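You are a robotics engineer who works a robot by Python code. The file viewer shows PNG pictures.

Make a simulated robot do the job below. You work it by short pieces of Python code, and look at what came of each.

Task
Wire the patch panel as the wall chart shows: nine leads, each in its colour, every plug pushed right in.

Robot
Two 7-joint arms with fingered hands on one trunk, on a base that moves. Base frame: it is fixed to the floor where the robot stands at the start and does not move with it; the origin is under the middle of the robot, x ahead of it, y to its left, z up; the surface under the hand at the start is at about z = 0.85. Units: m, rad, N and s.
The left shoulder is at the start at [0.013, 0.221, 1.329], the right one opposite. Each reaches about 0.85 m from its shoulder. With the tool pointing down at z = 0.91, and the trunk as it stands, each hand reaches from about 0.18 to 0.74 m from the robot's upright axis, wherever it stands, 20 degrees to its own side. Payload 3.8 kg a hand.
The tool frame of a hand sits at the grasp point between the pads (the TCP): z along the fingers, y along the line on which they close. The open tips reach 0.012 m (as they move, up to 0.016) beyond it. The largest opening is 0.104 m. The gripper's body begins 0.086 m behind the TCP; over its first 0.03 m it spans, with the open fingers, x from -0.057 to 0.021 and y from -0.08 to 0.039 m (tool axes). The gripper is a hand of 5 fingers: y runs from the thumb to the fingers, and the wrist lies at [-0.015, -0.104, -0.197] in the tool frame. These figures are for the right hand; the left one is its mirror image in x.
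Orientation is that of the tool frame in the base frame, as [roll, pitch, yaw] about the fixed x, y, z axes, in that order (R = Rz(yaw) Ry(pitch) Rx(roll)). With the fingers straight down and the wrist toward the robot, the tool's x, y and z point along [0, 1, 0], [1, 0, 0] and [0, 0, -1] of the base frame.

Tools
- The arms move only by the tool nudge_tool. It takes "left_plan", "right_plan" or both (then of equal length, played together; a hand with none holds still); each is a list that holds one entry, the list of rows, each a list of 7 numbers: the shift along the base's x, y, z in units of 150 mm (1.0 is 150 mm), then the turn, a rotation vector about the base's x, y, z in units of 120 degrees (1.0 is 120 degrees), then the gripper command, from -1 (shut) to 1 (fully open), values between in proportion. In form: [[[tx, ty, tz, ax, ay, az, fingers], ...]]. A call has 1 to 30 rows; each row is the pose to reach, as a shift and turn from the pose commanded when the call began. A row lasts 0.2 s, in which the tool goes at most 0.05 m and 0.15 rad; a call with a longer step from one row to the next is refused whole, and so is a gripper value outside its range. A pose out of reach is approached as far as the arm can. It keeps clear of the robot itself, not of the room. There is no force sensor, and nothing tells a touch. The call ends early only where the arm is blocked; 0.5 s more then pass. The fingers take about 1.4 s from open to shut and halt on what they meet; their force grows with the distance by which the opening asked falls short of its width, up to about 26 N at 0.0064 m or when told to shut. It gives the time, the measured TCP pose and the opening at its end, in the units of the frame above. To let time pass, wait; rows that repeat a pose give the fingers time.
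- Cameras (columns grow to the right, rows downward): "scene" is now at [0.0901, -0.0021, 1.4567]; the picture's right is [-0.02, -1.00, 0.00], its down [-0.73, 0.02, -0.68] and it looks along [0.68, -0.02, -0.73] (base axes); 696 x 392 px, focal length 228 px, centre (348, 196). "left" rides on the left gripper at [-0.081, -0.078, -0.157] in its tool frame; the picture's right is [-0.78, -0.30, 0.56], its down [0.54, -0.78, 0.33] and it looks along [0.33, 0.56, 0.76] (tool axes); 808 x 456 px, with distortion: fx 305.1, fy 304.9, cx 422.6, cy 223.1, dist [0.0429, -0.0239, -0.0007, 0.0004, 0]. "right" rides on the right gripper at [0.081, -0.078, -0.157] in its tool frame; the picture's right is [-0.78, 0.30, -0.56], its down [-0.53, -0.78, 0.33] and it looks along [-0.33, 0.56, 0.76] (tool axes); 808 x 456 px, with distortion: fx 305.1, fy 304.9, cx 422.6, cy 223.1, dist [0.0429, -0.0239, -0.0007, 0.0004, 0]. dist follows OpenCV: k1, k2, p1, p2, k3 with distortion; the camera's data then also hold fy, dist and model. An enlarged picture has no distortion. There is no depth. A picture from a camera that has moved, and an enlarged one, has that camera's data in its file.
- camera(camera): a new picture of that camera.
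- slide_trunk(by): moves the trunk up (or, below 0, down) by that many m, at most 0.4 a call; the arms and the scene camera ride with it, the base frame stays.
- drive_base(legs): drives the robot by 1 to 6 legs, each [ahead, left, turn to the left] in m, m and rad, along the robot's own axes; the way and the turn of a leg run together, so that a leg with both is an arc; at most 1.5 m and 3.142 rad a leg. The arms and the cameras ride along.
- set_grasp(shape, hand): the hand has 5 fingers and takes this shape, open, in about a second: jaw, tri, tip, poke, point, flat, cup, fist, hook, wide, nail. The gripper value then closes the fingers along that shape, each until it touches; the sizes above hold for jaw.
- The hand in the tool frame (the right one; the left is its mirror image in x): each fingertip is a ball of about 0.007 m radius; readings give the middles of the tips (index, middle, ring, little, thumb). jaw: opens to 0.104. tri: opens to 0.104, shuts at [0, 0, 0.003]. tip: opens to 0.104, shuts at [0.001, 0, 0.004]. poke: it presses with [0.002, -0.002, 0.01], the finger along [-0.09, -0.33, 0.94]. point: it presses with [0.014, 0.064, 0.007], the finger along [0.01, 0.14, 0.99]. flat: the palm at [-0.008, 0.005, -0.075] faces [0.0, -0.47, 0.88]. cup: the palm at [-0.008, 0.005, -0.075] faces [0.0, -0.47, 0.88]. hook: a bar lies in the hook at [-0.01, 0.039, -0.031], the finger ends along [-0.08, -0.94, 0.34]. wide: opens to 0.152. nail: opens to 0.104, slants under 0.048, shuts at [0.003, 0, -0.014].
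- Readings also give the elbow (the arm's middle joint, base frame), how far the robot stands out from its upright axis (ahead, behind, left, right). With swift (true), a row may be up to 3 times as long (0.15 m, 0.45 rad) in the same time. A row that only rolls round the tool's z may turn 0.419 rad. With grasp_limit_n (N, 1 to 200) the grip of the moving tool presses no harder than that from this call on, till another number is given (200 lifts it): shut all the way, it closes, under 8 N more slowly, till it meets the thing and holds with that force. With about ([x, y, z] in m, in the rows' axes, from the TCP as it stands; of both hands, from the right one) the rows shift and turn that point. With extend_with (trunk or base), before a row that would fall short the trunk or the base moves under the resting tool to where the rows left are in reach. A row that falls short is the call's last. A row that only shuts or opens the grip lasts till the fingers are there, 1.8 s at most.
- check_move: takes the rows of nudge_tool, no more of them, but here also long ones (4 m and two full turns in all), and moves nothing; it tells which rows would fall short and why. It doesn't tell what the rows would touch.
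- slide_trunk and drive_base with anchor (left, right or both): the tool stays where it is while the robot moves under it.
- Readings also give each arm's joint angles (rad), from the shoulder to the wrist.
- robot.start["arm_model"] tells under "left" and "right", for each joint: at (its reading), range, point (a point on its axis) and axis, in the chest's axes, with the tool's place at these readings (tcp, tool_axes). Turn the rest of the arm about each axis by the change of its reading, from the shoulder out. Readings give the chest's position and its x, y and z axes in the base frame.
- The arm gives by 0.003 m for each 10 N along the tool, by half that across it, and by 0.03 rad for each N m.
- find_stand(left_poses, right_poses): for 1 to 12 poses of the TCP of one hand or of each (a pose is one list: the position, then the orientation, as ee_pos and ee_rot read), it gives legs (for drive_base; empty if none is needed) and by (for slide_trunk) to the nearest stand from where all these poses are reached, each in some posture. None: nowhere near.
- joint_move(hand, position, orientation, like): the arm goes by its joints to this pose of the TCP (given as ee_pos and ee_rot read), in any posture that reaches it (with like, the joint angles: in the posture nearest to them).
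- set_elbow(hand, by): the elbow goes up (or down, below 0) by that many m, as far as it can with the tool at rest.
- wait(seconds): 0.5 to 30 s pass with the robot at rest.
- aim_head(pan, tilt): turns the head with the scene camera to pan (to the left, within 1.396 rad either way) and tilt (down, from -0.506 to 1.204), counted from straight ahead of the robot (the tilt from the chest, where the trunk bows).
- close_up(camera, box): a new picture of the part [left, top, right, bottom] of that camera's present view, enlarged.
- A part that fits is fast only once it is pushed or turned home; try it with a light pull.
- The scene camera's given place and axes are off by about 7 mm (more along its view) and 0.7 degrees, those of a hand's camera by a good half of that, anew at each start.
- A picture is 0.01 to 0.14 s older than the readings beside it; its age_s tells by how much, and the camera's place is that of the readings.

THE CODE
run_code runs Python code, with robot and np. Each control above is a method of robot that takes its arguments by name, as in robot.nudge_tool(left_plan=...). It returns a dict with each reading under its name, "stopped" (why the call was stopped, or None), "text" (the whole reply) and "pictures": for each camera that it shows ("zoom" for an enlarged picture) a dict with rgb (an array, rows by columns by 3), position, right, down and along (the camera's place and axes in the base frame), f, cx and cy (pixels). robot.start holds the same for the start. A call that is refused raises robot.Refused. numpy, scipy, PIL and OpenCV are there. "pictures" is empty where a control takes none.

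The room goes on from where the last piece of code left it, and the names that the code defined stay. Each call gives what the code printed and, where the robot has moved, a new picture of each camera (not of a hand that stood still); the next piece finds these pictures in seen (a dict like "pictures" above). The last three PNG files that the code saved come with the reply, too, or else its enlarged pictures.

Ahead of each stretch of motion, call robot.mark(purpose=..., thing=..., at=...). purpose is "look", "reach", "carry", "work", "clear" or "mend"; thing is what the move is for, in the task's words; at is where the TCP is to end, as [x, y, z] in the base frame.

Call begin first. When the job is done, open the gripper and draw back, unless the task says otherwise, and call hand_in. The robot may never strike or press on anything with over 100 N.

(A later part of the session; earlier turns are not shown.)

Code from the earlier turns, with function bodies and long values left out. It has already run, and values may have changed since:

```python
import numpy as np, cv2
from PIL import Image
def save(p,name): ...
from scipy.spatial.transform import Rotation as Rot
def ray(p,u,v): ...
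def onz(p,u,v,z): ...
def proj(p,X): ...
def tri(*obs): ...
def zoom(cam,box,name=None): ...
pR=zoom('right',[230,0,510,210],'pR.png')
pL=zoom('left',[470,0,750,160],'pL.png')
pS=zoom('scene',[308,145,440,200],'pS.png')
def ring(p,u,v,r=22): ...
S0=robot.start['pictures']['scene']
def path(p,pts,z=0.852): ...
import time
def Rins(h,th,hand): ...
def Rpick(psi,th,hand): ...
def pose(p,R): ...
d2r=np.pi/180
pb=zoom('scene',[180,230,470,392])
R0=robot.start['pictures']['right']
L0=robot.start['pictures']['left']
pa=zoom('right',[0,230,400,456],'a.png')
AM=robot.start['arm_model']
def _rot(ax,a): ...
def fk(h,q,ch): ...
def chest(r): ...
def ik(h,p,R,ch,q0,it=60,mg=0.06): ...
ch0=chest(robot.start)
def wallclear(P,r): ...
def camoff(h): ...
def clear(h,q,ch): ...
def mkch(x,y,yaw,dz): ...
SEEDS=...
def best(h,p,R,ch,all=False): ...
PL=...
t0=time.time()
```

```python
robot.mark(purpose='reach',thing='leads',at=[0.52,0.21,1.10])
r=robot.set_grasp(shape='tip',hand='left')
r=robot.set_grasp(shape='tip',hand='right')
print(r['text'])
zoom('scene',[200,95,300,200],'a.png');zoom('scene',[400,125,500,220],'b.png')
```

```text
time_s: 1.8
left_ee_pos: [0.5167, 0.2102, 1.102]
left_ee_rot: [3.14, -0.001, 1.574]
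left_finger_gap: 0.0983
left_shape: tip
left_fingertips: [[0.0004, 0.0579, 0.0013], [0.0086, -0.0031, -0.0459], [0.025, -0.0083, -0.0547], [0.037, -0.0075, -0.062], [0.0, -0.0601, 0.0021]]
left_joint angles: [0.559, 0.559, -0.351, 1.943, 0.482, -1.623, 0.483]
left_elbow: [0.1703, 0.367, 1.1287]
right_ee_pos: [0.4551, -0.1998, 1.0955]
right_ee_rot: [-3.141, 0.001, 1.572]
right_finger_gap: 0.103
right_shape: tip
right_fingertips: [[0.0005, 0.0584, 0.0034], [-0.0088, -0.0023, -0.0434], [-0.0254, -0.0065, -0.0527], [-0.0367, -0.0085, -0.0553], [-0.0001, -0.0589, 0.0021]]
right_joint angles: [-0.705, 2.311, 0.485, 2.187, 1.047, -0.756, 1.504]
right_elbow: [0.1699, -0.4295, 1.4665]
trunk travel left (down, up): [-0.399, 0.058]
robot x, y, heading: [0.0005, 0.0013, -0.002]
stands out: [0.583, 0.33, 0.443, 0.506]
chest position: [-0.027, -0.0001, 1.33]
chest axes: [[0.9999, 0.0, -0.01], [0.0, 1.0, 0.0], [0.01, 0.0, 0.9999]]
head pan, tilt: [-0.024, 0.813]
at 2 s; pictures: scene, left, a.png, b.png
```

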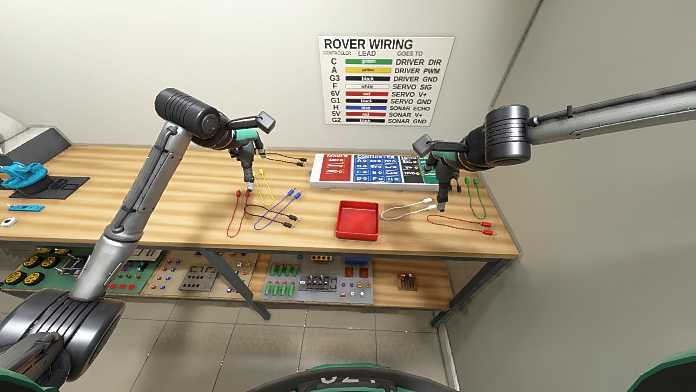

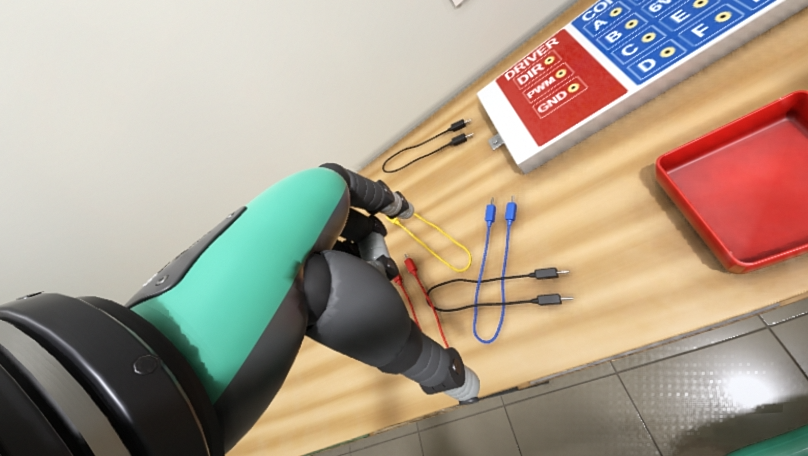

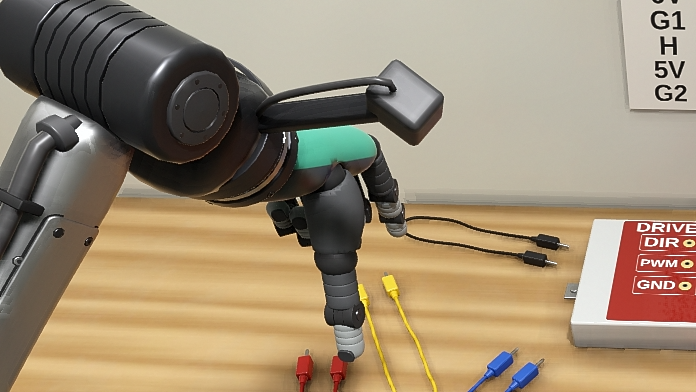

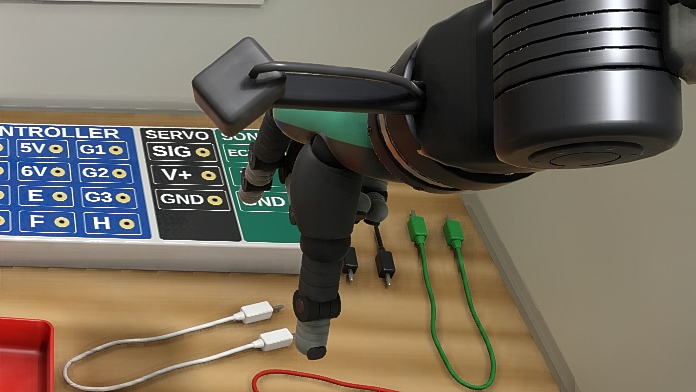

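```python
robot.mark(purpose='reach',thing='leads and patch panel',at=[0.70,0.24,1.10])
r=robot.drive_base(legs=[[0.168,0.065,-0.06]])
print(r['text'])
```

```text
time_s: 3.9
left_ee_pos: [0.694, 0.2366, 1.1021]
left_ee_rot: [3.138, -0.001, 1.508]
left_finger_gap: 0.0983
left_shape: tip
left_fingertips: [[0.0004, 0.0579, 0.0013], [0.0086, -0.0031, -0.0459], [0.025, -0.0083, -0.0547], [0.037, -0.0075, -0.062], [0.0, -0.0601, 0.0021]]
left_joint angles: [0.559, 0.559, -0.351, 1.941, 0.48, -1.623, 0.483]
left_elbow: [0.3591, 0.4166, 1.1259]
right_ee_pos: [0.6062, -0.1703, 1.0961]
right_ee_rot: [3.141, -0.001, 1.508]
right_finger_gap: 0.1039
right_shape: tip
right_fingertips: [[0.0005, 0.0576, 0.0022], [-0.0089, -0.0028, -0.0468], [-0.0249, -0.0081, -0.0556], [-0.0369, -0.0078, -0.0606], [-0.0003, -0.0594, 0.0025]]
right_joint angles: [-0.705, 2.311, 0.485, 2.185, 1.047, -0.754, 1.503]
right_elbow: [0.3077, -0.377, 1.4665]
trunk travel left (down, up): [-0.399, 0.058]
robot x, y, heading: [0.1674, 0.0597, -0.065]
stands out: [0.582, 0.36, 0.442, 0.507]
chest position: [0.1369, 0.0609, 1.3282]
chest axes: [[0.998, -0.0631, -0.0085], [0.0631, 0.998, 0.0008], [0.0084, -0.0014, 1.0]]
head pan, tilt: [-0.024, 0.813]
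at 4 s; pictures: scene, right, left
```

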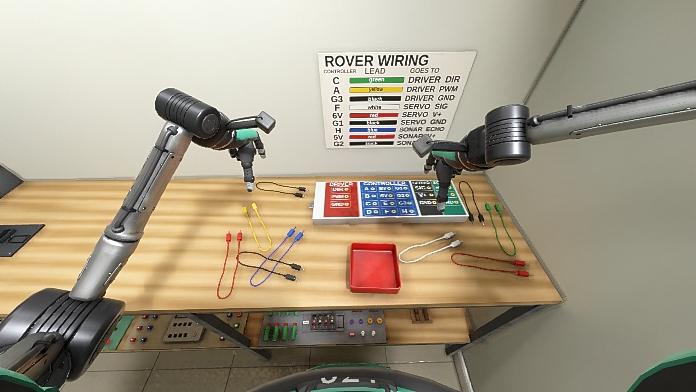

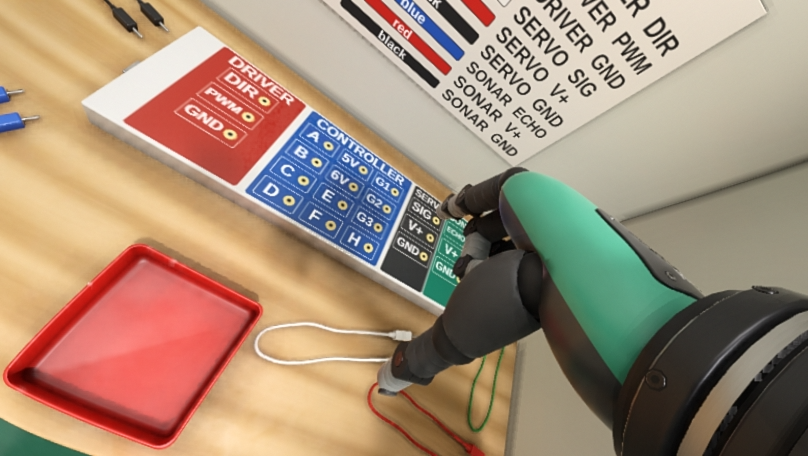

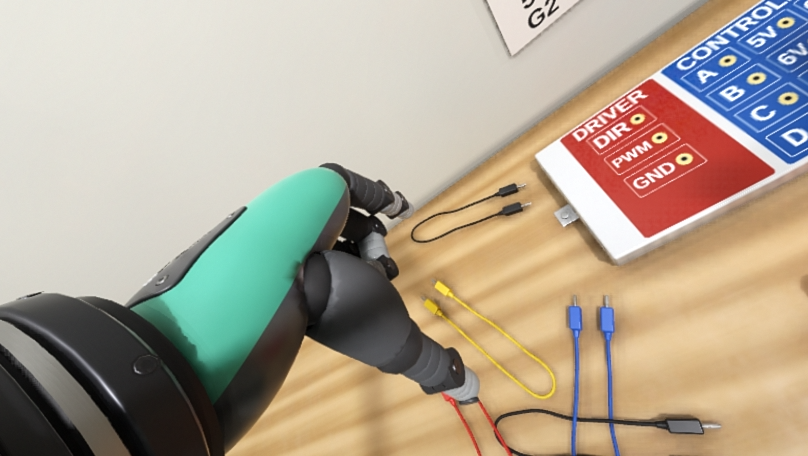

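```python
ST=r
S1=zoom('scene',[308,170,424,232],'a.png');S1b=zoom('scene',[385,170,501,235],'b.png')
R1=zoom('right',[200,80,480,290],'c.png');L1=zoom('left',[600,0,808,190])
```

```text
at 4 s; pictures: a.png, b.png, c.png
```

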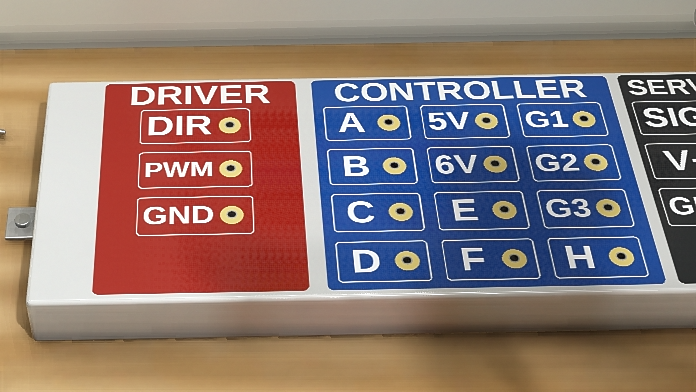

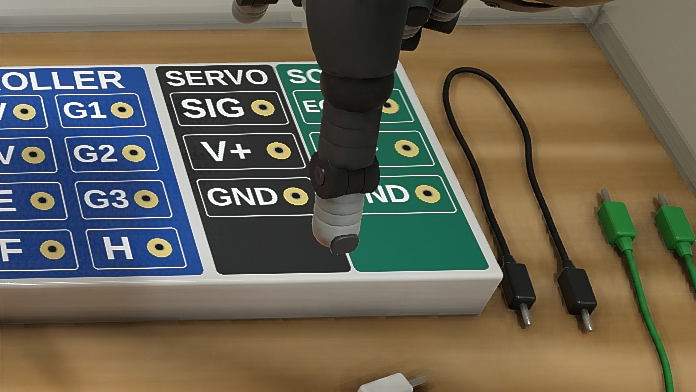

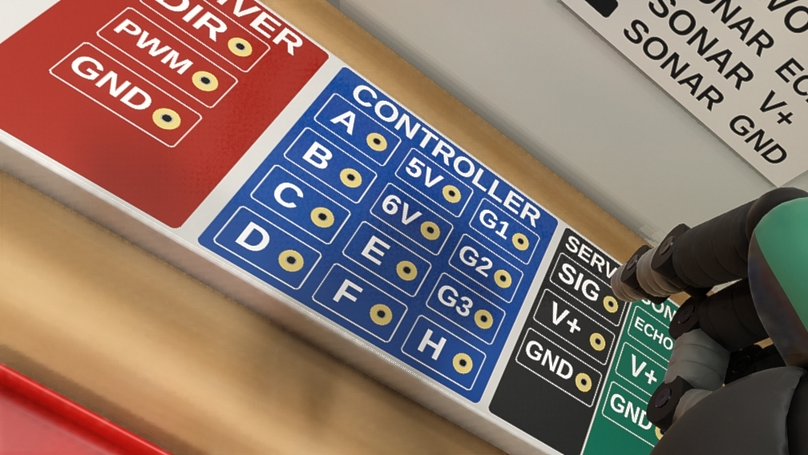

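```python
from scipy.optimize import least_squares
GRID=dict(DIR=(0,0),PWM=(1,0),DGND=(2,0),A=(0,1),B=(1,1),C=(2,1),D=(3,1),V5=(0,2),V6=(1,2),E=(2,2),F=(3,2),G1=(0,3),G2=(1,3),G3=(2,3),H=(3,3),SIG=(0,4),SV=(1,4),SGND=(2,4),ECHO=(0,5),NV=(1,5),NGND=(2,5))
PP=np.array([0.826,0.009,0.882,-0.064,0.035,0.094,0.152,0.21,0.295,0.372])
def sock(n,pp=None):
    pp=PP if pp is None else pp
    i,j=GRID[n];c,s=np.cos(pp[3]),np.sin(pp[3]);lx=-i*pp[4];ly=-(0 if j==0 else pp[4+j])
    return np.array([pp[0]+c*lx-s*ly,pp[1]+s*lx+c*ly,pp[2]])
CC={k:np.zeros(6) for k in('scene','left','right')}
def cor(p,cam=None,c=None):
    c=CC[cam] if c is None else c
    M=np.c_[p['right'],p['down'],p['along']];U,_,V=np.linalg.svd(M);M=U@V
    M2=M@Rot.from_rotvec(c[3:]).as_matrix();q=dict(p)
    q['position']=np.array(p['position'])+M@c[:3];q['right'],q['down'],q['along']=M2.T;return q
VIEWS=[]  # (cam, pose-id, picture without rgb, {name:uv})
def lite(p): return {k:v for k,v in p.items() if k!='rgb'}
def findsocks(p,cam,skip=(),tol=0.012):
    q=cor(p,cam);o={}
    H,W=p['rgb'].shape[:2]
    for n in GRID:
        if n in skip: continue
        X=sock(n);dd=(X-q['position'])@q['along']
        if dd<0.03: continue
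        u,v=proj(q,X);s=p['f']/dd
        if not(0.008*s<u<W-0.008*s and 0.008*s<v<H-0.008*s): continue
        e=ring(p,u,v,r=max(14,(tol+0.008)*s))
        if e is None: continue
        t=np.linspace(0,6.28,24);pr=proj(q,X+0.006*np.c_[np.cos(t),np.sin(t),0*t]).astype(np.float32)
        _,(a_,b_),_=cv2.fitEllipse(pr)
        if np.hypot(e[0]-u,e[1]-v)<tol*s and abs(e[2]/a_-1)<.14 and abs(e[3]/b_-1)<.1: o[n]=e[:2]
        o.setdefault('_r',[]).append((n,round(e[2]/a_,2),round(e[3]/b_,2)))
    return o
for p,cam,i in((pS,'scene',0),(pR,'right',1),(pL,'left',2),(S1,'scene',3),(S1b,'scene',3),(R1,'right',4),(L1,'left',5)):
    o=findsocks(p,cam);print(cam,len(o)-1,o.pop('_r'));VIEWS.append((cam,i,lite(p),o))
```

```text
scene 12 [('DIR', np.float64(1.14), np.float64(1.12)), ('PWM', np.float64(1.15), np.float64(1.12)), ('DGND', np.float64(1.16), np.float64(1.12)), ('A', np.float64(1.03), np.float64(1.04)), ('B', np.float64(1.04), np.float64(1.05)), ('C', np.float64(1.04), np.float64(1.05)), ('D', np.float64(1.05), np.float64(1.05)), ('V5', np.float64(1.06), np.float64(1.04)), ('V6', np.float64(1.05), np.float64(1.04)), ('E', np.float64(1.04), np.float64(1.05)), ('F', np.float64(1.05), np.float64(1.05)), ('G1', np.float64(1.05), np.float64(1.04)), ('G2', np.float64(1.04), np.float64(1.04)), ('G3', np.float64(1.05), np.float64(1.05)), ('H', np.float64(1.05), np.float64(1.05)), ('SIG', np.float64(1.14), np.float64(1.12)), ('SV', np.float64(1.14), np.float64(1.12)), ('SGND', np.float64(1.13), np.float64(1.13)), ('NV', np.float64(0.79), np.float64(0.69)), ('NGND', np.float64(0.14), np.float64(0.33))]
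right 12 [('DIR', np.float64(1.17), np.float64(1.13)), ('PWM', np.float64(1.17), np.float64(1.14)), ('DGND', np.float64(1.17), np.float64(1.13)), ('A', np.float64(1.06), np.float64(1.05)), ('B', np.float64(1.06), np.float64(1.06)), ('C', np.float64(1.07), np.float64(1.06)), ('D', np.float64(1.06), np.float64(1.06)), ('V5', np.float64(1.05), np.float64(1.05)), ('V6', np.float64(1.05), np.float64(1.06)), ('E', np.float64(1.06), np.float64(1.06)), ('F', np.float64(1.06), np.float64(1.07)), ('G1', np.float64(1.05), np.float64(1.05)), ('G2', np.float64(1.05), np.float64(1.05)), ('G3', np.float64(1.06), np.float64(1.06)), ('H', np.float64(1.06), np.float64(1.06)), ('SIG', np.float64(1.14), np.float64(1.14)), ('SV', np.float64(1.14), np.float64(1.14)), ('SGND', np.float64(1.14), np.float64(1.15)), ('ECHO', np.float64(1.08), np.float64(0.79))]
left 2 [('DIR', np.float64(1.15), np.float64(1.12)), ('PWM', np.float64(1.15), np.float64(1.13)), ('DGND', np.float64(1.15), np.float64(1.13)), ('A', np.float64(1.08), np.float64(1.09)), ('B', np.float64(1.09), np.float64(1.1)), ('C', np.float64(1.09), np.float64(1.1)), ('D', np.float64(1.1), np.float64(1.1)), ('E', np.float64(1.1), np.float64(1.11)), ('F', np.float64(1.1), np.float64(1.11))]
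scene 12 [('DIR', np.float64(1.15), np.float64(1.1)), ('PWM', np.float64(1.16), np.float64(1.11)), ('DGND', np.float64(1.14), np.float64(1.11)), ('A', np.float64(1.08), np.float64(1.07)), ('B', np.float64(1.07), np.float64(1.07)), ('C', np.float64(1.07), np.float64(1.08)), ('D', np.float64(1.08), np.float64(1.08)), ('V5', np.float64(1.08), np.float64(1.07)), ('V6', np.float64(1.08), np.float64(1.07)), ('E', np.float64(1.08), np.float64(1.08)), ('F', np.float64(1.07), np.float64(1.07)), ('G1', np.float64(1.08), np.float64(1.07)), ('G2', np.float64(1.08), np.float64(1.07)), ('G3', np.float64(1.08), np.float64(1.08)), ('H', np.float64(1.08), np.float64(1.08))]
scene 10 [('V5', np.float64(1.08), np.float64(1.07)), ('V6', np.float64(1.08), np.float64(1.07)), ('E', np.float64(1.08), np.float64(1.08)), ('F', np.float64(1.08), np.float64(1.07)), ('G1', np.float64(1.08), np.float64(1.07)), ('G2', np.float64(1.08), np.float64(1.07)), ('G3', np.float64(1.08), np.float64(1.07)), ('H', np.float64(1.08), np.float64(1.08)), ('SIG', np.float64(1.14), np.float64(1.13)), ('SV', np.float64(1.14), np.float64(1.12)), ('SGND', np.float64(1.14), np.float64(1.13)), ('ECHO', np.float64(1.13), np.float64(0.75)), ('NV', np.float64(1.09), np.float64(1.08)), ('NGND', np.float64(1.09), np.float64(1.08))]
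right 12 [('DIR', np.float64(1.14), np.float64(1.1)), ('PWM', np.float64(1.14), np.float64(1.1)), ('DGND', np.float64(1.13), np.float64(1.1)), ('A', np.float64(1.06), np.float64(1.06)), ('B', np.float64(1.07), np.float64(1.06)), ('C', np.float64(1.07), np.float64(1.07)), ('D', np.float64(1.07), np.float64(1.07)), ('V5', np.float64(1.06), np.float64(1.06)), ('V6', np.float64(1.06), np.float64(1.07)), ('E', np.float64(1.06), np.float64(1.07)), ('F', np.float64(1.07), np.float64(1.07)), ('G1', np.float64(1.05), np.float64(1.06)), ('G2', np.float64(1.06), np.float64(1.06)), ('G3', np.float64(1.06), np.float64(1.06)), ('H', np.float64(1.06), np.float64(1.07)), ('SIG', np.float64(1.12), np.float64(1.12)), ('SV', np.float64(1.12), np.float64(1.12)), ('SGND', np.float64(1.12), np.float64(1.12)), ('NGND', np.float64(0.49), np.float64(0.8))]
left 0 [('DIR', np.float64(1.14), np.float64(1.12)), ('PWM', np.float64(1.14), np.float64(1.13)), ('DGND', np.float64(1.14), np.float64(1.13)), ('A', np.float64(1.09), np.float64(1.11)), ('B', np.float64(1.1), np.float64(1.11)), ('C', np.float64(1.11), np.float64(1.12)), ('D', np.float64(1.11), np.float64(1.12)), ('V5', np.float64(1.1), np.float64(1.12)), ('V6', np.float64(1.11), np.float64(1.12)), ('E', np.float64(1.11), np.float64(1.13))]
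at 4 s; pictures: none, as the robot has not moved
```

```python
def findsocks(p,cam,skip=(),tol=0.012):
    q=cor(p,cam);o={}
    H,W=p['rgb'].shape[:2]
    for n in GRID:
        if n in skip: continue
        X=sock(n);dd=(X-q['position'])@q['along']
        if dd<0.03: continue
        u,v=proj(q,X);s=p['f']/dd
        if not(0.008*s<u<W-0.008*s and 0.008*s<v<H-0.008*s): continue
        e=ring(p,u,v,r=max(14,(tol+0.008)*s))
        if e is None: continue
        t=np.linspace(0,6.28,24);pr=proj(q,X+0.0066*np.c_[np.cos(t),np.sin(t),0*t]).astype(np.float32)
        _,(a_,b_),_=cv2.fitEllipse(pr)
        if np.hypot(e[0]-u,e[1]-v)<tol*s and abs(e[2]/a_-1)<.09 and abs(e[3]/b_-1)<.07: o[n]=e[:2]
    return o
VIEWS=[]
for p,cam,i in((pS,'scene',0),(pR,'right',1),(pL,'left',2),(S1,'scene',3),(S1b,'scene',3),(R1,'right',4),(L1,'left',5)):
    o=findsocks(p,cam);print(cam,len(o));VIEWS.append((cam,i,lite(p),o))
CAMS=['scene','left','right']
EXTRA=[]   # (cam, picture, point in base frame, uv, sigma m)
def bundle(verbose=True):
    global PP
    ids=sorted({v[1] for v in VIEWS});ni=len(ids)
    def res(x,rep=False):
        pp=x[:10];cc={c:x[10+6*i:16+6*i] for i,c in enumerate(CAMS)};out=[]
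        for cam,i,p,o in VIEWS:
            if not o: continue
            k=28+6*ids.index(i);q=cor(p,c=cc[cam]+x[k:k+6])
            X=np.array([sock(n,pp) for n in o]);uv=np.array(list(o.values()))
            dd=(X-q['position'])@q['along']
            e=(np.atleast_2d(proj(q,X))-uv)*dd[:,None]/p['f']
            if rep: print(cam,i,len(o),'rms mm',round(1e3*np.sqrt((e**2).mean()),3),x[k:k+6]*1e3)
            out+=list(e.ravel()/0.00015)
        for cam,p,X,uv,sg in EXTRA:
            q=cor(p,c=cc[cam]);dd=(X-q['position'])@q['along'];e=(proj(q,X)-uv)*dd/p['f'];out+=list(e/sg)
            if rep: print('extra',cam,e*1e3)
        for c in CAMS:
            s=1 if c=='scene' else .55
            out+=list(cc[c]/(s*np.array([.004,.004,.007,.007,.007,.007])))
        for j in range(ni): out+=list(x[28+6*j:34+6*j]/np.array([.0006]*3+[.0015]*3))
        out+=list((pp-PP)/0.05)
        return np.array(out)
    x0=np.r_[PP,CC['scene'],CC['left'],CC['right'],np.zeros(6*ni)]
    s=least_squares(res,x0,x_scale=0.001,loss='soft_l1',f_scale=3)
    PP=s.x[:10]
    for i,c in enumerate(CAMS): CC[c]=s.x[10+6*i:16+6*i]
    if verbose:
        res(s.x,True);sd=np.sqrt(np.diag(np.linalg.inv(s.jac.T@s.jac)))
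        print('PP',PP,'\nsd',sd[:10]*1e3)
        for i,c in enumerate(CAMS): print(c,CC[c]*1e3,sd[10+6*i:16+6*i]*1e3)
bundle()
```

```text
scene 18
right 18
left 9
scene 15
scene 13
right 18
left 10
scene 0 18 rms mm 0.021 [ 0.0435  0.1491 -0.4957  0.0769  0.1572  0.1397]
right 1 18 rms mm 0.015 [-0.1072  0.0189  0.4391 -0.4096 -0.3377  1.0254]
left 2 9 rms mm 0.024 [-0.0121 -0.3204 -0.0719  0.4054 -0.2936 -0.9195]
scene 3 15 rms mm 0.023 [-0.0445 -0.2125  0.4709 -0.0085 -0.3966 -0.1995]
scene 3 13 rms mm 0.019 [-0.0445 -0.2125  0.4709 -0.0085 -0.3966 -0.1995]
right 4 18 rms mm 0.017 [ 0.0348 -0.0157 -0.5585  0.0497 -0.2903 -0.3799]
left 5 10 rms mm 0.013 [ 0.1262  0.278   0.1376 -0.687  -0.2373  1.2582]
PP [ 0.8245  0.0116  0.8849 -0.0614  0.0351  0.0943  0.1524  0.2105  0.2945  0.3687] 
sd [2.5359 1.7346 2.7124 2.243  0.1454 0.3566 0.5701 0.7851 1.0963 1.3738]
scene [-0.045  -2.8544 -3.0788  1.4937 -5.3497 -1.301 ] [1.8179 1.8004 2.6796 1.7309 1.9389 1.9217]
left [ 1.5719 -0.5498  2.7669 -1.8373 -3.6625  2.0804] [1.7438 1.6477 2.4911 1.8471 1.9538 1.997 ]
right [-0.9822  0.0429 -4.7559 -2.411  -4.4181  4.3762] [1.6312 1.5859 2.428  1.9645 1.612  2.0137]
at 4 s; pictures: none, as the robot has not moved
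```

```python
A1=zoom('left',[560,285,640,345],'a.png');A2=zoom('scene',[240,215,320,275],'b.png');A3=zoom('left',[405,270,475,330],'c.png')
```

```text
at 4 s; pictures: a.png, b.png, c.png
```

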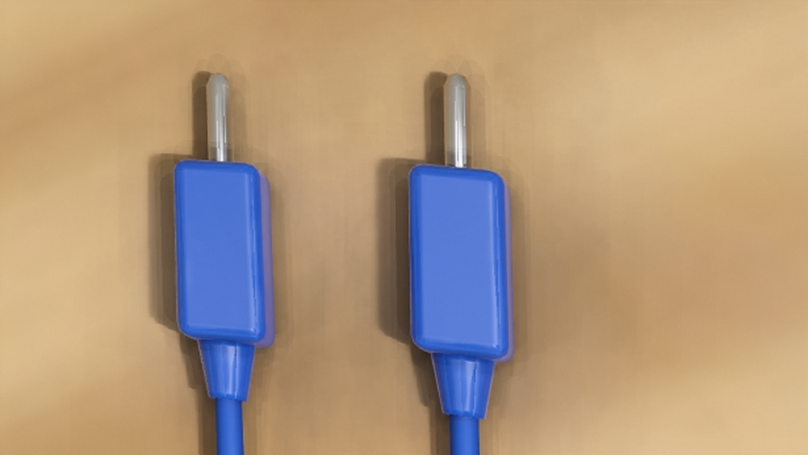

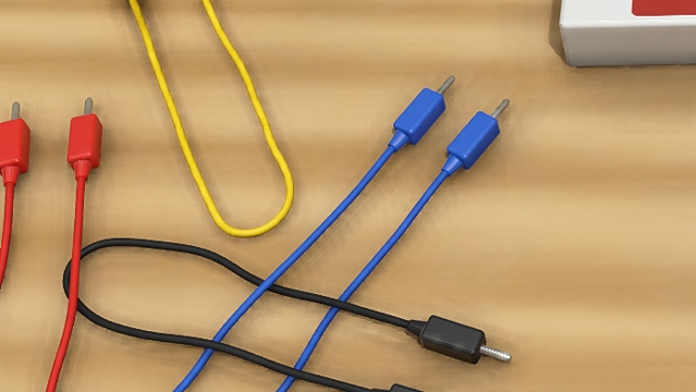

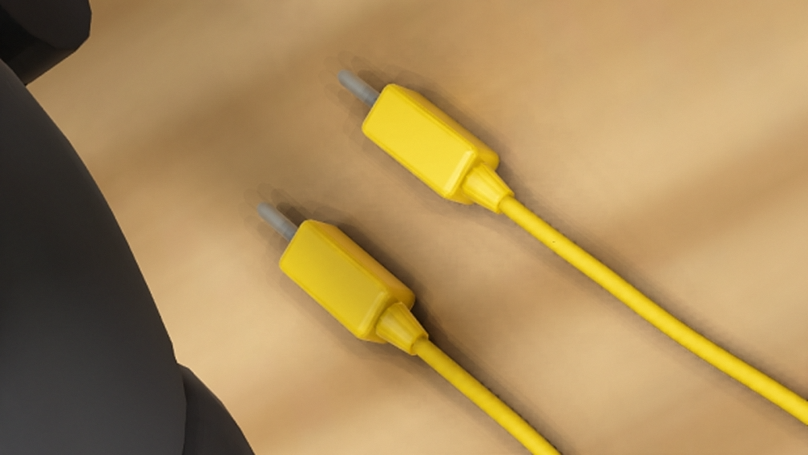

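```python
a1=cor(A1,'left');a2=cor(A2,'scene');a3=cor(A3,'left')
t1=tri((a1,218,74),(a2,453,76));e1=tri((a1,229,398),(a2,390,149));t2=tri((a1,456,74),(a2,508,99));e2=tri((a1,464,416),(a2,444,173))
print(t1,e1,np.linalg.norm(t1[0]-e1[0]));print(t2,e2,np.linalg.norm(t2[0]-e2[0]))
zc=(t1[0][2]+e1[0][2]+t2[0][2]+e2[0][2])/4;print(zc)
for uv in [(409,255),(504,260),(456,166),(460,357)]: print(onz(a1,*uv,zc+0.005))
print(onz(a1,444,120,zc)-onz(a1,467,120,zc),onz(a1,450,440,zc)-onz(a1,479,440,zc))
from PIL import ImageDraw
BW,BL,PINL,BOOT=0.012,0.026,0.014,0.008
def plugwire(c,d,up):
    d=d/np.linalg.norm(d);s=np.cross(up,d);s/=np.linalg.norm(s);u=np.cross(d,s);seg=[]
    P=lambda a,b,e:c+a*d*BL/2+b*s*BW/2+e*u*BW/2
    for b in(-1,1):
        for e in(-1,1): seg+=[(P(-1,b,e),P(1,b,e)),(P(b,-1,e),P(b,1,e)),(P(b,e,-1),P(b,e,1))]
    seg+=[(c+d*BL/2,c+d*(BL/2+PINL)),(c-d*BL/2,c-d*(BL/2+BOOT))]
    return seg
def overlay(p,segs=(),pts=(),name='o.png',balls=()):
    im=Image.fromarray(p['rgb']).copy();D=ImageDraw.Draw(im)
    for a_,b_ in segs: D.line([tuple(proj(p,a_)),tuple(proj(p,b_))],fill=(255,0,255),width=1)
    for X in pts:
        u,v=proj(p,X);D.line([(u-6,v),(u+6,v)],fill=(0,255,255));D.line([(u,v-6),(u,v+6)],fill=(0,255,255))
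    for X,r_ in balls:
        d=X-p['position'];d/=np.linalg.norm(d);e1=np.cross(d,p['down']);e1/=np.linalg.norm(e1);e2=np.cross(d,e1);t=np.linspace(0,2*np.pi,40)
        D.line([tuple(x) for x in proj(p,X+r_*(np.outer(np.cos(t),e1)+np.outer(np.sin(t),e2)))],fill=(0,255,0))
    im.save(name)
Z=np.array([0,0,1.])
def plugfrom(tip,end):
    d=(tip-end)/np.linalg.norm(tip-end);return (tip+end)/2-d*(PINL-BOOT)/2,d
sg=sum([plugwire(*plugfrom(t[0],e[0]),Z) for t,e in((t1,e1),(t2,e2))],[])
overlay(a1,sg,name='a.png');overlay(a2,sg,name='b.png')
```

```text
(array([0.6989, 0.1843, 0.8541]), [0.0003, 0.0003]) (array([0.6588, 0.2106, 0.8541]), [0.0008, 0.0008]) 0.04796162170434489
(array([0.6827, 0.1565, 0.8542]), [0.0002, 0.0002]) (array([0.6434, 0.1843, 0.8539]), [0.0005, 0.0005]) 0.04812635725666074
0.8540797846778578
[0.664  0.1767 0.8591]
[0.6579 0.1666 0.8591]
[0.6713 0.1641 0.8591]
[0.6498 0.1793 0.8591]
[0.0015 0.0026 0.    ] [0.0016 0.0032 0.    ]
at 4 s; pictures: a.png, b.png
```

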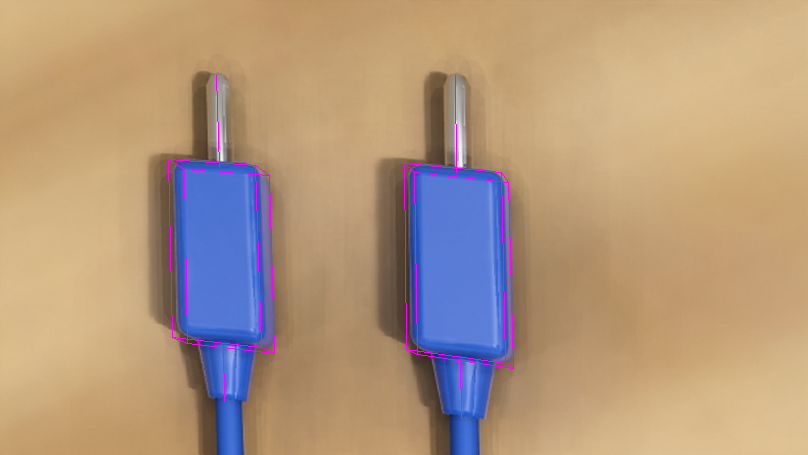

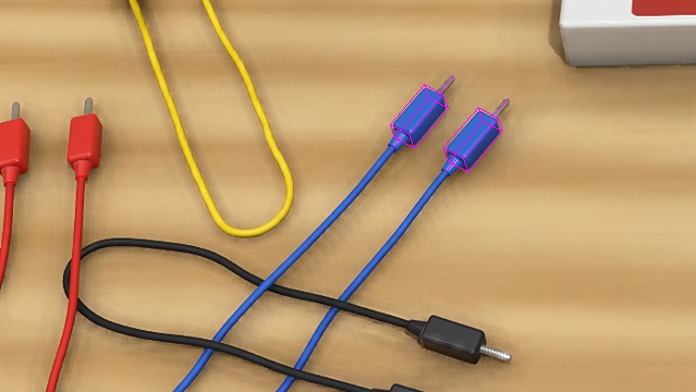

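```python
ZAX=0.8545
def plugflat(p,tip,end,z=None):
    z=ZAX if z is None else z
    T=onz(p,*tip,z);E=onz(p,*end,z);c,d=plugfrom(T,E)
    print('centre',c,'heading %.1f len %.4f'%(np.degrees(np.arctan2(d[1],d[0])),np.linalg.norm(T-E)));return c,d
y1=plugflat(a3,(341,73),(507,205));y2=plugflat(a3,(260,205),(421,347))
def meas(h,r=None):
    r=ST if r is None else r
    return np.array(r[h+'_ee_pos']),Rot.from_euler('xyz',r[h+'_ee_rot']).as_matrix()
CMD={h:meas(h) for h in('left','right')};GR={'left':1.,'right':1.}
def sync():
    for h in CMD: CMD[h]=meas(h)
def gval(w): return float(np.clip(-1+2*w/0.104,-1,1))
def rv(R): return Rot.from_matrix(R).as_rotvec()
def spline(h,wps,vl=0.04,vr=0.135,n=None,rc=0.35):
    """wps: (pos,R,grip or None); corner-rounded path, eased at both ends"""
    P=[CMD[h][0]];Rs=[CMD[h][1]];G=[GR[h]]
    for p,R,g in wps:
        P.append(np.array(p,float) if p is not None else P[-1]);Rs.append(R if R is not None else Rs[-1]);G.append(G[-1] if g is None else g)
    L=[max(np.linalg.norm(P[i+1]-P[i])/vl,np.linalg.norm(rv(Rs[i+1]@Rs[i].T))/vr,0.3) for i in range(len(P)-1)]
    C=np.r_[0,np.cumsum(L)];T=C[-1]
    def lin(s):
        s=min(max(s,0),T);i=min(np.searchsorted(C,s,'right')-1,len(L)-1);f=(s-C[i])/L[i]
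        return P[i]+f*(P[i+1]-P[i]),Rot.from_rotvec(f*rv(Rs[i+1]@Rs[i].T)).as_matrix()@Rs[i],G[i]+f*(G[i+1]-G[i])
    def sm(s):
        w=min(1.0,s,T-s)*rc*2;xs=[lin(s+w*k) for k in(-1,-.5,0,.5,1)]
        return np.mean([x[0] for x in xs],0),Rot.from_matrix([x[1] for x in xs]).mean().as_matrix(),xs[2][2]
    N=max(int(np.ceil(T+(1 if T>2 else 0))),1)
    if n: N=max(n,N)
    v=np.ones(N)
    if N>2: v[0]=v[-1]=0.5
    return [sm(s) for s in np.cumsum(v)/v.sum()*T]
def torows(h,path):
    p0,R0_=CMD[h];return [list(map(float,np.r_[(p-p0)/0.15,rv(R@R0_.T)/(2*np.pi/3),np.clip(g,-1,1)])) for p,R,g in path]
def plan(**kw):
    opt={k:kw.pop(k) for k in('vl','vr','n','rc') if k in kw}
    ps={h:spline(h,w,**opt) for h,w in kw.items()};N=max(map(len,ps.values()));opt['n']=N
    return {h:spline(h,w,**opt) for h,w in kw.items()}
def check(ps):
    out=[]
    for h,p in ps.items():
        q=p if len(p)<=30 else [p[i] for i in np.linspace(0,len(p)-1,30).round().astype(int)]
        out.append(robot.check_move(**{h+'_plan':[torows(h,q)]})['text'])
    return out
def show(r=None):
    r=ST if r is None else r
    for h in('left','right'):
        p,R=meas(h,r)
        print(h,'pos',p,'err mm',((p-CMD[h][0])*1e3).round(1),'rot err',rv(R@CMD[h][1].T).round(3),'gap',r[h+'_finger_gap'],'q',r[h+'_joint angles'],'elbow',r[h+'_elbow'])
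    print('t',r['time_s'],'stopped',r['stopped'],'chest',r['chest position'])
def run(ps,quiet=False,**kw):
    global ST
    N=len(next(iter(ps.values())));k=int(np.ceil(N/30));m=int(np.ceil(N/k))
    for i in range(0,N,m):
        ST=robot.nudge_tool(**{h+'_plan':[torows(h,p[i:i+m])] for h,p in ps.items()},**kw)
        if ST['stopped']:
            print(ST['text']);sync();return False
        for h,p in ps.items():
            e=p[i:i+m][-1];CMD[h]=(e[0],e[1]);GR[h]=e[2]
    if not quiet: show()
    return True
TIPC=np.array([0.0,0,0.004])
def pickpose(h,c,d,th=45,back=0.002,up=0.002):
    R=Rpick(np.arctan2(d[1],d[0]),th*d2r,h);return c-back*d+up*Z-R@TIPC,R
pp_,Rp=pickpose('left',*y1)
print(check(plan(left=[(pp_+0.05*Z,Rp,gval(0.02)),(pp_,Rp,None)])))
for dz in(-0.1,-0.15,-0.2):
    ch=mkch(0.166,0.06,-0.063,dz);print(dz)
    for nm,p,R in(('pick',pp_,Rp),('PWM40',sock('PWM')+.02*Z,Rins(40*d2r,45*d2r,'left')),('A40',sock('A')+.02*Z,Rins(40*d2r,45*d2r,'left')),('A20',sock('A')+.02*Z,Rins(20*d2r,45*d2r,'left'))):
        for c_,q in best('left',p,R,ch,True)[:3]: print(nm,round(c_,3),q.round(2),fk('left',q,ch)[2][3])
```

```text
centre [0.7955 0.3348 0.8545] heading 26.5 len 0.0485
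centre [0.781  0.3634 0.8545] heading 26.4 len 0.0487
['every row is in reach\nleft fingertips at the last pose, as now bent (base frame): [[0.768, 0.386, 0.858], [0.758, 0.313, 0.886], [0.745, 0.301, 0.88], [0.733, 0.295, 0.877], [0.821, 0.281, 0.858]]']
-0.1
pick 0.051 [ 0.67  0.1  -0.46  0.98 -0.62 -1.64  2.65] [0.3947 0.2833 1.0174]
pick 0.039 [ 0.64 -0.34  0.34  0.98 -1.42 -1.3   2.45] [0.3761 0.1809 1.0236]
pick 0.039 [ 0.64 -0.34  0.34  0.98  1.72  1.3  -0.7 ] [0.3761 0.1809 1.0236]
PWM40 0.074 [ 0.92  0.15 -1.17  1.25  0.04 -1.06  0.1 ] [0.434  0.2801 1.0631]
PWM40 0.074 [ 0.88  0.12 -1.1   1.25 -0.01 -1.06  0.05] [0.427  0.2751 1.0535]
PWM40 0.067 [ 0.78  0.06 -0.94  1.25 -0.11 -1.05 -0.08] [0.4094 0.2601 1.0333]
A40 0.074 [ 1.04 -0.34 -1.    0.55 -0.14 -0.84  0.06] [0.4223 0.1439 1.1079]
A40 0.074 [ 1.04 -0.34 -1.    0.55 -0.14 -0.84  0.06] [0.4223 0.1439 1.108 ]
A40 0.074 [ 1.04 -0.34 -1.    0.55 -0.14 -0.84  0.06] [0.4223 0.1439 1.108 ]
A20 0.074 [ 0.89 -0.16 -0.84  0.86  0.12 -0.71 -0.52] [0.4207 0.1956 1.0657]
A20 0.074 [ 1.08 -0.06 -1.27  0.86  0.35 -0.67 -0.22] [0.4489 0.2186 1.1009]
A20 0.074 [ 0.89 -0.16 -0.86  0.86  0.13 -0.71 -0.51] [0.4219 0.1967 1.0669]
-0.15
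pick 0.047 [ 0.69  0.15 -0.48  1.13 -0.57 -1.75  2.57] [0.3989 0.2968 0.9721]
pick 0.038 [ 0.63 -0.33  0.25  1.13 -1.34 -1.4   2.32] [0.3746 0.1805 0.9724]
pick 0.038 [ 0.63 -0.33  0.25  1.13 -1.34 -1.4   2.32] [0.3746 0.1814 0.972 ]
PWM40 0.074 [ 0.99  0.17 -1.14  1.34  0.11 -1.15  0.05] [0.4444 0.2861 1.0294]
PWM40 0.074 [ 0.95  0.15 -1.09  1.34  0.08 -1.16  0.  ] [0.4393 0.2817 1.021 ]
PWM40 0.074 [ 0.88  0.11 -0.99  1.34  0.01 -1.16 -0.07] [0.4289 0.272  1.0063]
A40 0.074 [ 1.15 -0.24 -1.19  0.73  0.11 -0.97  0.08] [0.4432 0.1677 1.0762]
A40 0.074 [ 1.12 -0.25 -1.13  0.73  0.07 -0.98  0.05] [0.4407 0.1659 1.0722]
A40 0.074 [ 0.99 -0.34 -0.78  0.73 -0.24 -0.96 -0.12] [0.4205 0.1479 1.0504]
A20 0.074 [ 0.93 -0.14 -0.84  0.98  0.18 -0.84 -0.53] [0.43   0.2035 1.0254]
A20 0.074 [ 1.13 -0.02 -1.23  0.98  0.41 -0.78 -0.26] [0.4578 0.2298 1.0646]
A20 0.074 [ 0.98 -0.1  -0.94  0.98  0.24 -0.83 -0.47] [0.4377 0.2117 1.0337]
-0.2
pick 0.008 [ 0.74  0.19 -0.51  1.23 -0.53 -1.86  2.49] [0.4084 0.3079 0.9332]
pick 0.003 [ 0.66 -0.33  0.21  1.23 -1.32 -1.48  2.2 ] [0.3797 0.1782 0.9281]
pick 0.003 [ 0.66 -0.33  0.21  1.23  1.83  1.48 -0.94] [0.3796 0.1784 0.928 ]
PWM40 0.073 [ 1.06  0.18 -1.11  1.4   0.19 -1.24  0.  ] [0.4548 0.2881 0.9985]
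PWM40 0.067 [ 1.03  0.16 -1.07  1.4   0.16 -1.25 -0.03] [0.4513 0.2843 0.9916]
PWM40 0.059 [ 1.    0.14 -1.03  1.4   0.13 -1.25 -0.07] [0.4472 0.2799 0.984 ]
A40 0.074 [ 1.03 -0.34 -0.73  0.82 -0.2  -1.07 -0.2 ] [0.4263 0.1493 1.0097]
A40 0.074 [ 1.21 -0.21 -1.16  0.82  0.18 -1.07  0.02] [0.4528 0.1759 1.0426]
A40 0.074 [ 1.02 -0.34 -0.72  0.82 -0.21 -1.07 -0.2 ] [0.4258 0.1487 1.0093]
A20 0.074 [ 1.08 -0.06 -0.99  1.05  0.34 -0.92 -0.44] [0.4528 0.2215 1.0075]
A20 0.074 [ 1.15 -0.02 -1.12  1.05  0.42 -0.9  -0.35] [0.4612 0.2305 1.0225]
A20 0.074 [ 1.18 -0.   -1.17  1.05  0.46 -0.88 -0.31] [0.4646 0.234  1.0298]
at 4 s; pictures: scene
```

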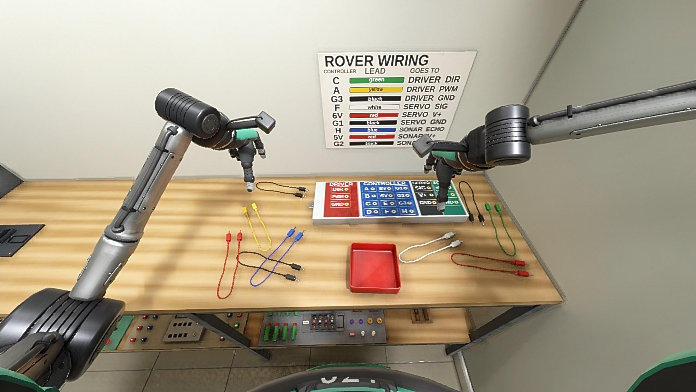

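```python
robot.mark(purpose='reach',thing='yellow lead, first plug',at=list(map(float,pp_)))
ST=robot.slide_trunk(by=-0.13);sync();show();print(ST['stands out'],ST['chest axes'])
def Rnat(yaw): return Rot.from_euler('xyz',[np.pi,0,np.pi/2+yaw*d2r]).as_matrix()
ps=plan(left=[(pp_+0.035*Z,Rp,gval(0.02))],right=[([0.62,-0.28,1.0],Rnat(25),gval(0.02))])
print(len(ps['left']),check(ps))
```

```text
left pos [0.6948 0.2371 0.9732] err mm [0. 0. 0.] rot err [0. 0. 0.] gap 0.0983 q [0.574, 0.529, -0.281, 2.04, 0.45, -1.693, 0.461] elbow [0.3695, 0.4085, 0.9773]
right pos [ 0.6076 -0.1697  0.9671] err mm [0. 0. 0.] rot err [0. 0. 0.] gap 0.1039 q [-0.597, 2.21, 0.508, 2.279, 1.021, -0.841, 1.484] elbow [0.3136, -0.3987, 1.3205]
t 6.0 stopped None chest [0.1631, 0.0583, 1.1979]
[0.583, 0.36, 0.435, 0.525] [[0.9937, -0.0627, -0.0933], [0.0629, 0.998, -0.0001], [0.0931, -0.0058, 0.9956]]
18 ['every row is in reach\nleft fingertips at the last pose, as now bent (base frame): [[0.767, 0.386, 0.892], [0.758, 0.313, 0.92], [0.745, 0.301, 0.914], [0.733, 0.295, 0.911], [0.82, 0.28, 0.892]]', 'every row is in reach\nright fingertips at the last pose, as now bent (base frame): [[0.672, -0.255, 0.997], [0.621, -0.29, 1.046], [0.623, -0.307, 1.054], [0.628, -0.317, 1.06], [0.566, -0.306, 0.997]]']
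at 6 s; pictures: scene, right, left
```

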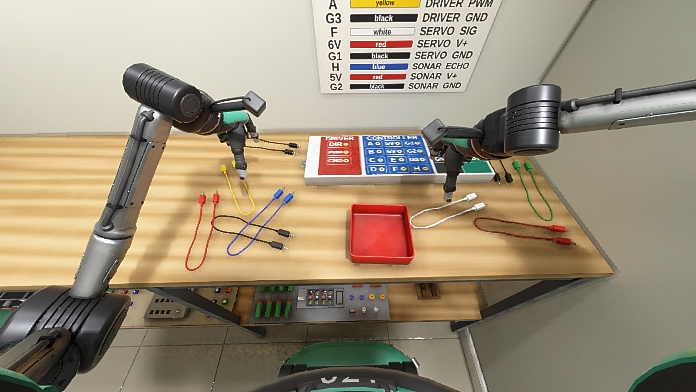

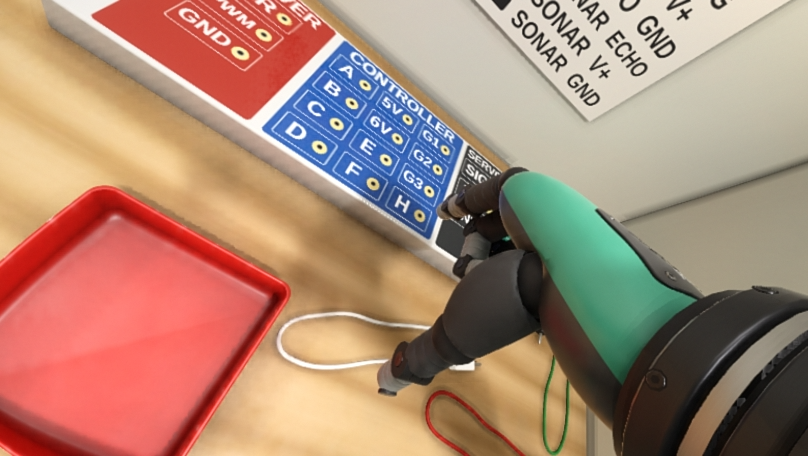

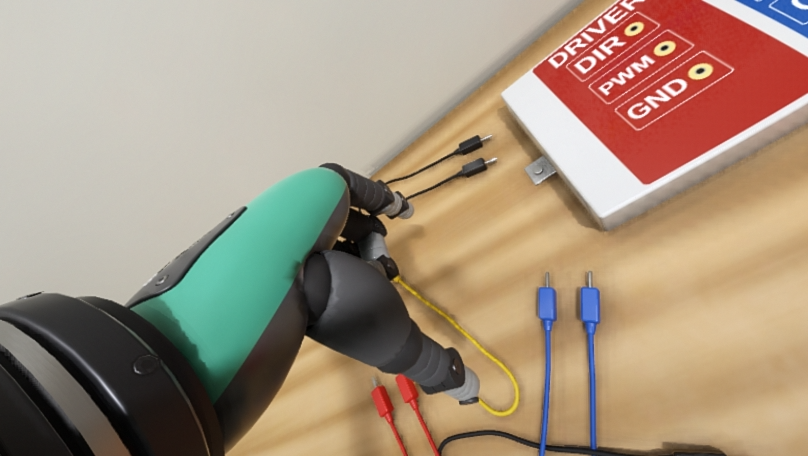

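```python
def addviews(cams,skip=(),r=None):
    i=max(v[1] for v in VIEWS)
    for cam,box in cams:
        p=zoom(cam,box);o=findsocks(p,cam,skip,0.006);i+=1;VIEWS.append((cam,i,lite(p),o));print(cam,list(o))
addviews([('scene',[305,130,500,180]),('right',[180,0,480,240]),('left',[560,0,808,140])])
bundle()
sc=cor(zoom('scene',[470,110,650,300],'a.png'),'scene')
def elbow_out(h,p,R,ch):
    m=AM[h];_,_,pts,_=fk(h,m['at'],ch);S=pts[1];a_=np.linalg.norm(pts[3]-pts[1]);b_=np.linalg.norm(pts[5]-pts[3])
    W=p+R@np.array([-0.015 if h=='right' else .015,-0.104,-0.197]);D=np.linalg.norm(W-S);u=(W-S)/D
    l=(a_**2-b_**2+D*D)/(2*D);rad=np.sqrt(max(a_**2-l*l,0));n=np.array([.065,1,0]);n=n-(n@u)*u
    E=S+l*u-rad*n/np.linalg.norm(n);return E,E[1]+0.505+0.065*E[0]-0.078
def simpath(h,path,ch=None,q=None):
    ch=chest(ST) if ch is None else ch;q=np.array(ST[h+'_joint angles']) if q is None else q;out=[]
    for p,R,g in path:
        q,e=ik(h,p,R,ch,q,30);out.append((q.copy(),e,clear(h,q,ch),fk(h,q,ch)[2][3]))
    return out
print(elbow_out('right',*CMD['right'],chest(ST)))
for p,yaw in(([0.62,-0.28,1.0],25),([0.62,-0.28,1.0],0),([0.68,-0.26,1.0],15),([0.66,-0.26,1.05],15)):
    o=simpath('right',spline('right',[(p,Rnat(yaw),None)]));print(p,yaw,elbow_out('right',np.array(p),Rnat(yaw),chest(ST)),o[-1])
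o=simpath('left',ps['left']);print(o[-1],min(x[2] for x in o))
```

```text
scene ['DIR', 'PWM', 'DGND', 'A', 'B', 'C', 'D', 'V5', 'V6', 'E', 'F', 'G1', 'G2', 'G3', 'H']
right ['DIR', 'PWM', 'DGND', 'A', 'B', 'C', 'D', 'V5', 'V6', 'E', 'F', 'G1', 'G2', 'G3', 'H']
left ['DIR', 'PWM', 'DGND']
scene 0 18 rms mm 0.026 [-0.0179  0.1762 -0.7332  0.388   0.0842  0.0773]
right 1 18 rms mm 0.016 [-0.2479  0.1196  0.5531 -0.7886 -0.3404  0.8521]
left 2 9 rms mm 0.024 [ 0.0955 -0.2653 -0.0439  0.242  -0.0863 -0.5821]
scene 3 15 rms mm 0.021 [-0.1643 -0.1134  0.1931  0.075  -0.3534 -0.2875]
scene 3 13 rms mm 0.017 [-0.1643 -0.1134  0.1931  0.075  -0.3534 -0.2875]
right 4 18 rms mm 0.013 [-0.1843  0.1757 -0.4612 -0.5896 -0.4279 -0.6269]
left 5 10 rms mm 0.01 [ 0.3559  0.4569  0.1718 -0.9294  0.1782  1.6657]
scene 6 15 rms mm 0.019 [ 0.1815 -0.1361  0.4841 -0.4449  0.0244  0.1422]
right 7 15 rms mm 0.014 [ 0.3818 -0.319  -0.198   1.0294  0.0457  0.3559]
left 8 3 rms mm 0.032 [-0.3524 -0.2112 -0.0644  0.3599 -0.59   -0.7443]
PP [ 0.8236  0.0119  0.8853 -0.0611  0.035   0.0942  0.1522  0.2102  0.2941  0.3683] 
sd [2.1186 1.6671 2.3347 2.1166 0.0942 0.2323 0.3713 0.5106 0.7091 0.8956]
scene [-0.0413 -3.3944 -2.6837  0.4084 -5.4866 -1.473 ] [1.7409 1.6448 2.5112 1.4521 1.7304 1.7922]
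left [ 1.3531 -0.3964  2.651  -2.0733 -3.3865  1.667 ] [1.6948 1.601  2.4108 1.7497 1.8394 1.9386]
right [-0.7512 -0.2685 -5.1855 -2.4087 -5.2002  3.9795] [1.603  1.5449 2.3552 1.7294 1.3824 1.8434]
(array([ 0.2997, -0.4362,  1.1822]), np.float64(0.010245130477671283))
[0.62, -0.28, 1.0] 25 (array([ 0.2249, -0.4561,  1.1949]), np.float64(-0.014460055811451072)) (array([-0.2581,  1.8592,  0.2262,  2.0077,  1.7649, -0.6887, -0.0035]), 0.0, np.float64(-0.0010541202082625933), array([ 0.229 , -0.4459,  1.2686]))
[0.62, -0.28, 1.0] 0 (array([ 0.2286, -0.4556,  1.1949]), np.float64(-0.013743543477598402)) (array([-0.2521,  1.9024,  0.2314,  2.1368,  1.2956, -0.7905,  0.821 ]), 0.0, np.float64(0.0031354050743033074), array([ 0.2329, -0.442 ,  1.2803]))
[0.68, -0.26, 1.0] 15 (array([ 0.2856, -0.4419,  1.1952]), np.float64(0.003701386625786368)) (array([-0.5626,  2.1201,  0.4491,  1.8677,  1.6997, -0.5714,  0.349 ]), 0.0, np.float64(0.034865159492557404), array([ 0.2941, -0.4142,  1.3078]))
[0.66, -0.26, 1.05] 15 (array([ 0.2704, -0.4464,  1.2082]), np.float64(-0.0018325732567201214)) (array([-0.396 ,  2.0425,  0.4481,  1.9334,  1.739 , -0.7236,  0.3176]), 0.0, np.float64(0.022829373247707077), array([ 0.2639, -0.4243,  1.3092]))
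(array([ 0.6365, -0.0117, -0.2029,  1.3204, -0.887 , -1.7128,  2.3521]), 0.0, np.float64(0.03447812259967249), array([0.3913, 0.256 , 0.9595])) 0.007324439586625722
at 6 s; pictures: a.png
```

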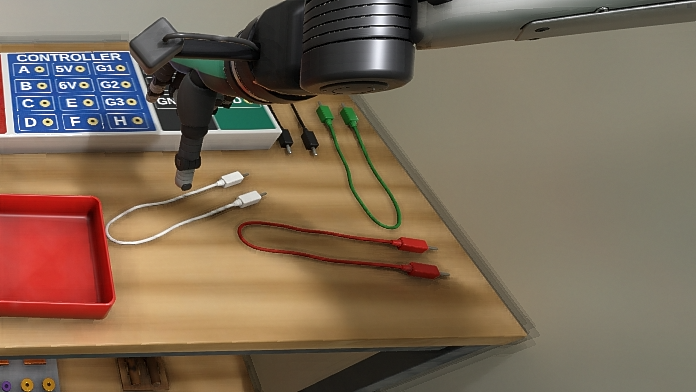

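```python
print([onz(sc,*uv,0.849) for uv in[(527,336),(435,206),(352,97),(100,343)]])
ps=plan(left=[(pp_+0.035*Z,Rp,gval(0.02))])
o=simpath('left',ps['left']);print([(round(x[2],3),x[3].round(2).tolist()) for x in o[::3]])
run(ps)
```

```text
[array([ 0.4117, -0.5124,  0.849 ]), array([ 0.569, -0.528,  0.849]), array([ 0.7623, -0.5384,  0.849 ]), array([ 0.4402, -0.0843,  0.849 ])]
[(np.float64(0.052), [0.36, 0.41, 0.98]), (np.float64(0.102), [0.34, 0.4, 0.96]), (np.float64(0.083), [0.33, 0.37, 0.94]), (np.float64(0.072), [0.33, 0.34, 0.93]), (np.float64(0.007), [0.35, 0.3, 0.93]), (np.float64(0.021), [0.37, 0.27, 0.95])]
left pos [0.7938 0.3332 0.8926] err mm [ 2.6  0.5 -1.7] rot err [0.003 0.002 0.004] gap 0.018 q [0.656, 0.058, -0.291, 1.314, -0.792, -1.761, 2.4] elbow [0.3957, 0.2736, 0.9651]
right pos [ 0.6083 -0.1703  0.9652] err mm [ 0.7 -0.6 -1.9] rot err [ 0.001  0.001 -0.   ] gap 0.1039 q [-0.599, 2.21, 0.508, 2.279, 1.021, -0.841, 1.484] elbow [0.3162, -0.3969, 1.3202]
t 10.1 stopped None chest [0.1636, 0.0581, 1.1977]
at 10 s; pictures: scene, left
```

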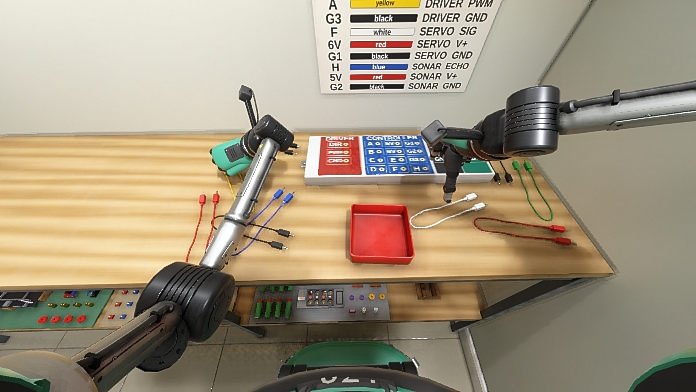

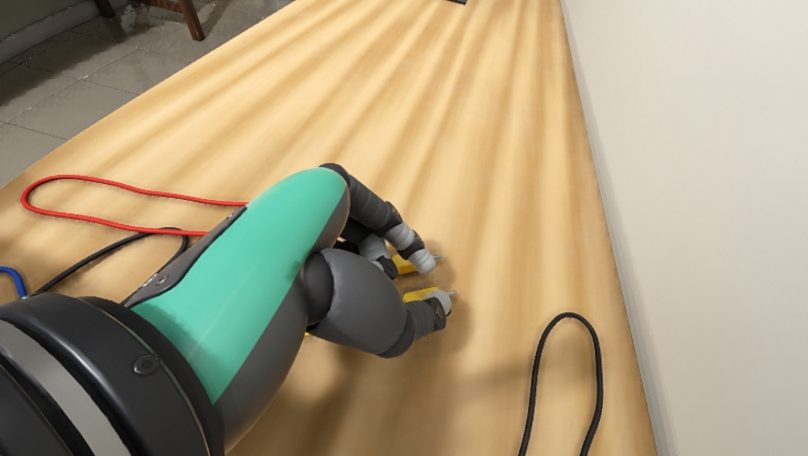

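```python
def tips(h,r=None):
    r=ST if r is None else r
    p,R=meas(h,r);T=np.array(r[h+'_fingertips']);return p+R@T[0],p+R@T[4]
print(ST['left_fingertips'])
B1=zoom('left',[360,230,495,330],'a.png');b1=cor(B1,'left')
overlay(b1,plugwire(*y1,Z)+plugwire(*y2,Z),balls=[(t,.007) for t in tips('left')],name='b.png')
```

```text
[[-0.0009, 0.0148, 0.0031], [0.0091, -0.0038, -0.0472], [0.0253, -0.0077, -0.0557], [0.037, -0.0075, -0.062], [-0.0008, -0.0168, 0.0026]]
at 10 s; pictures: a.png, b.png
```

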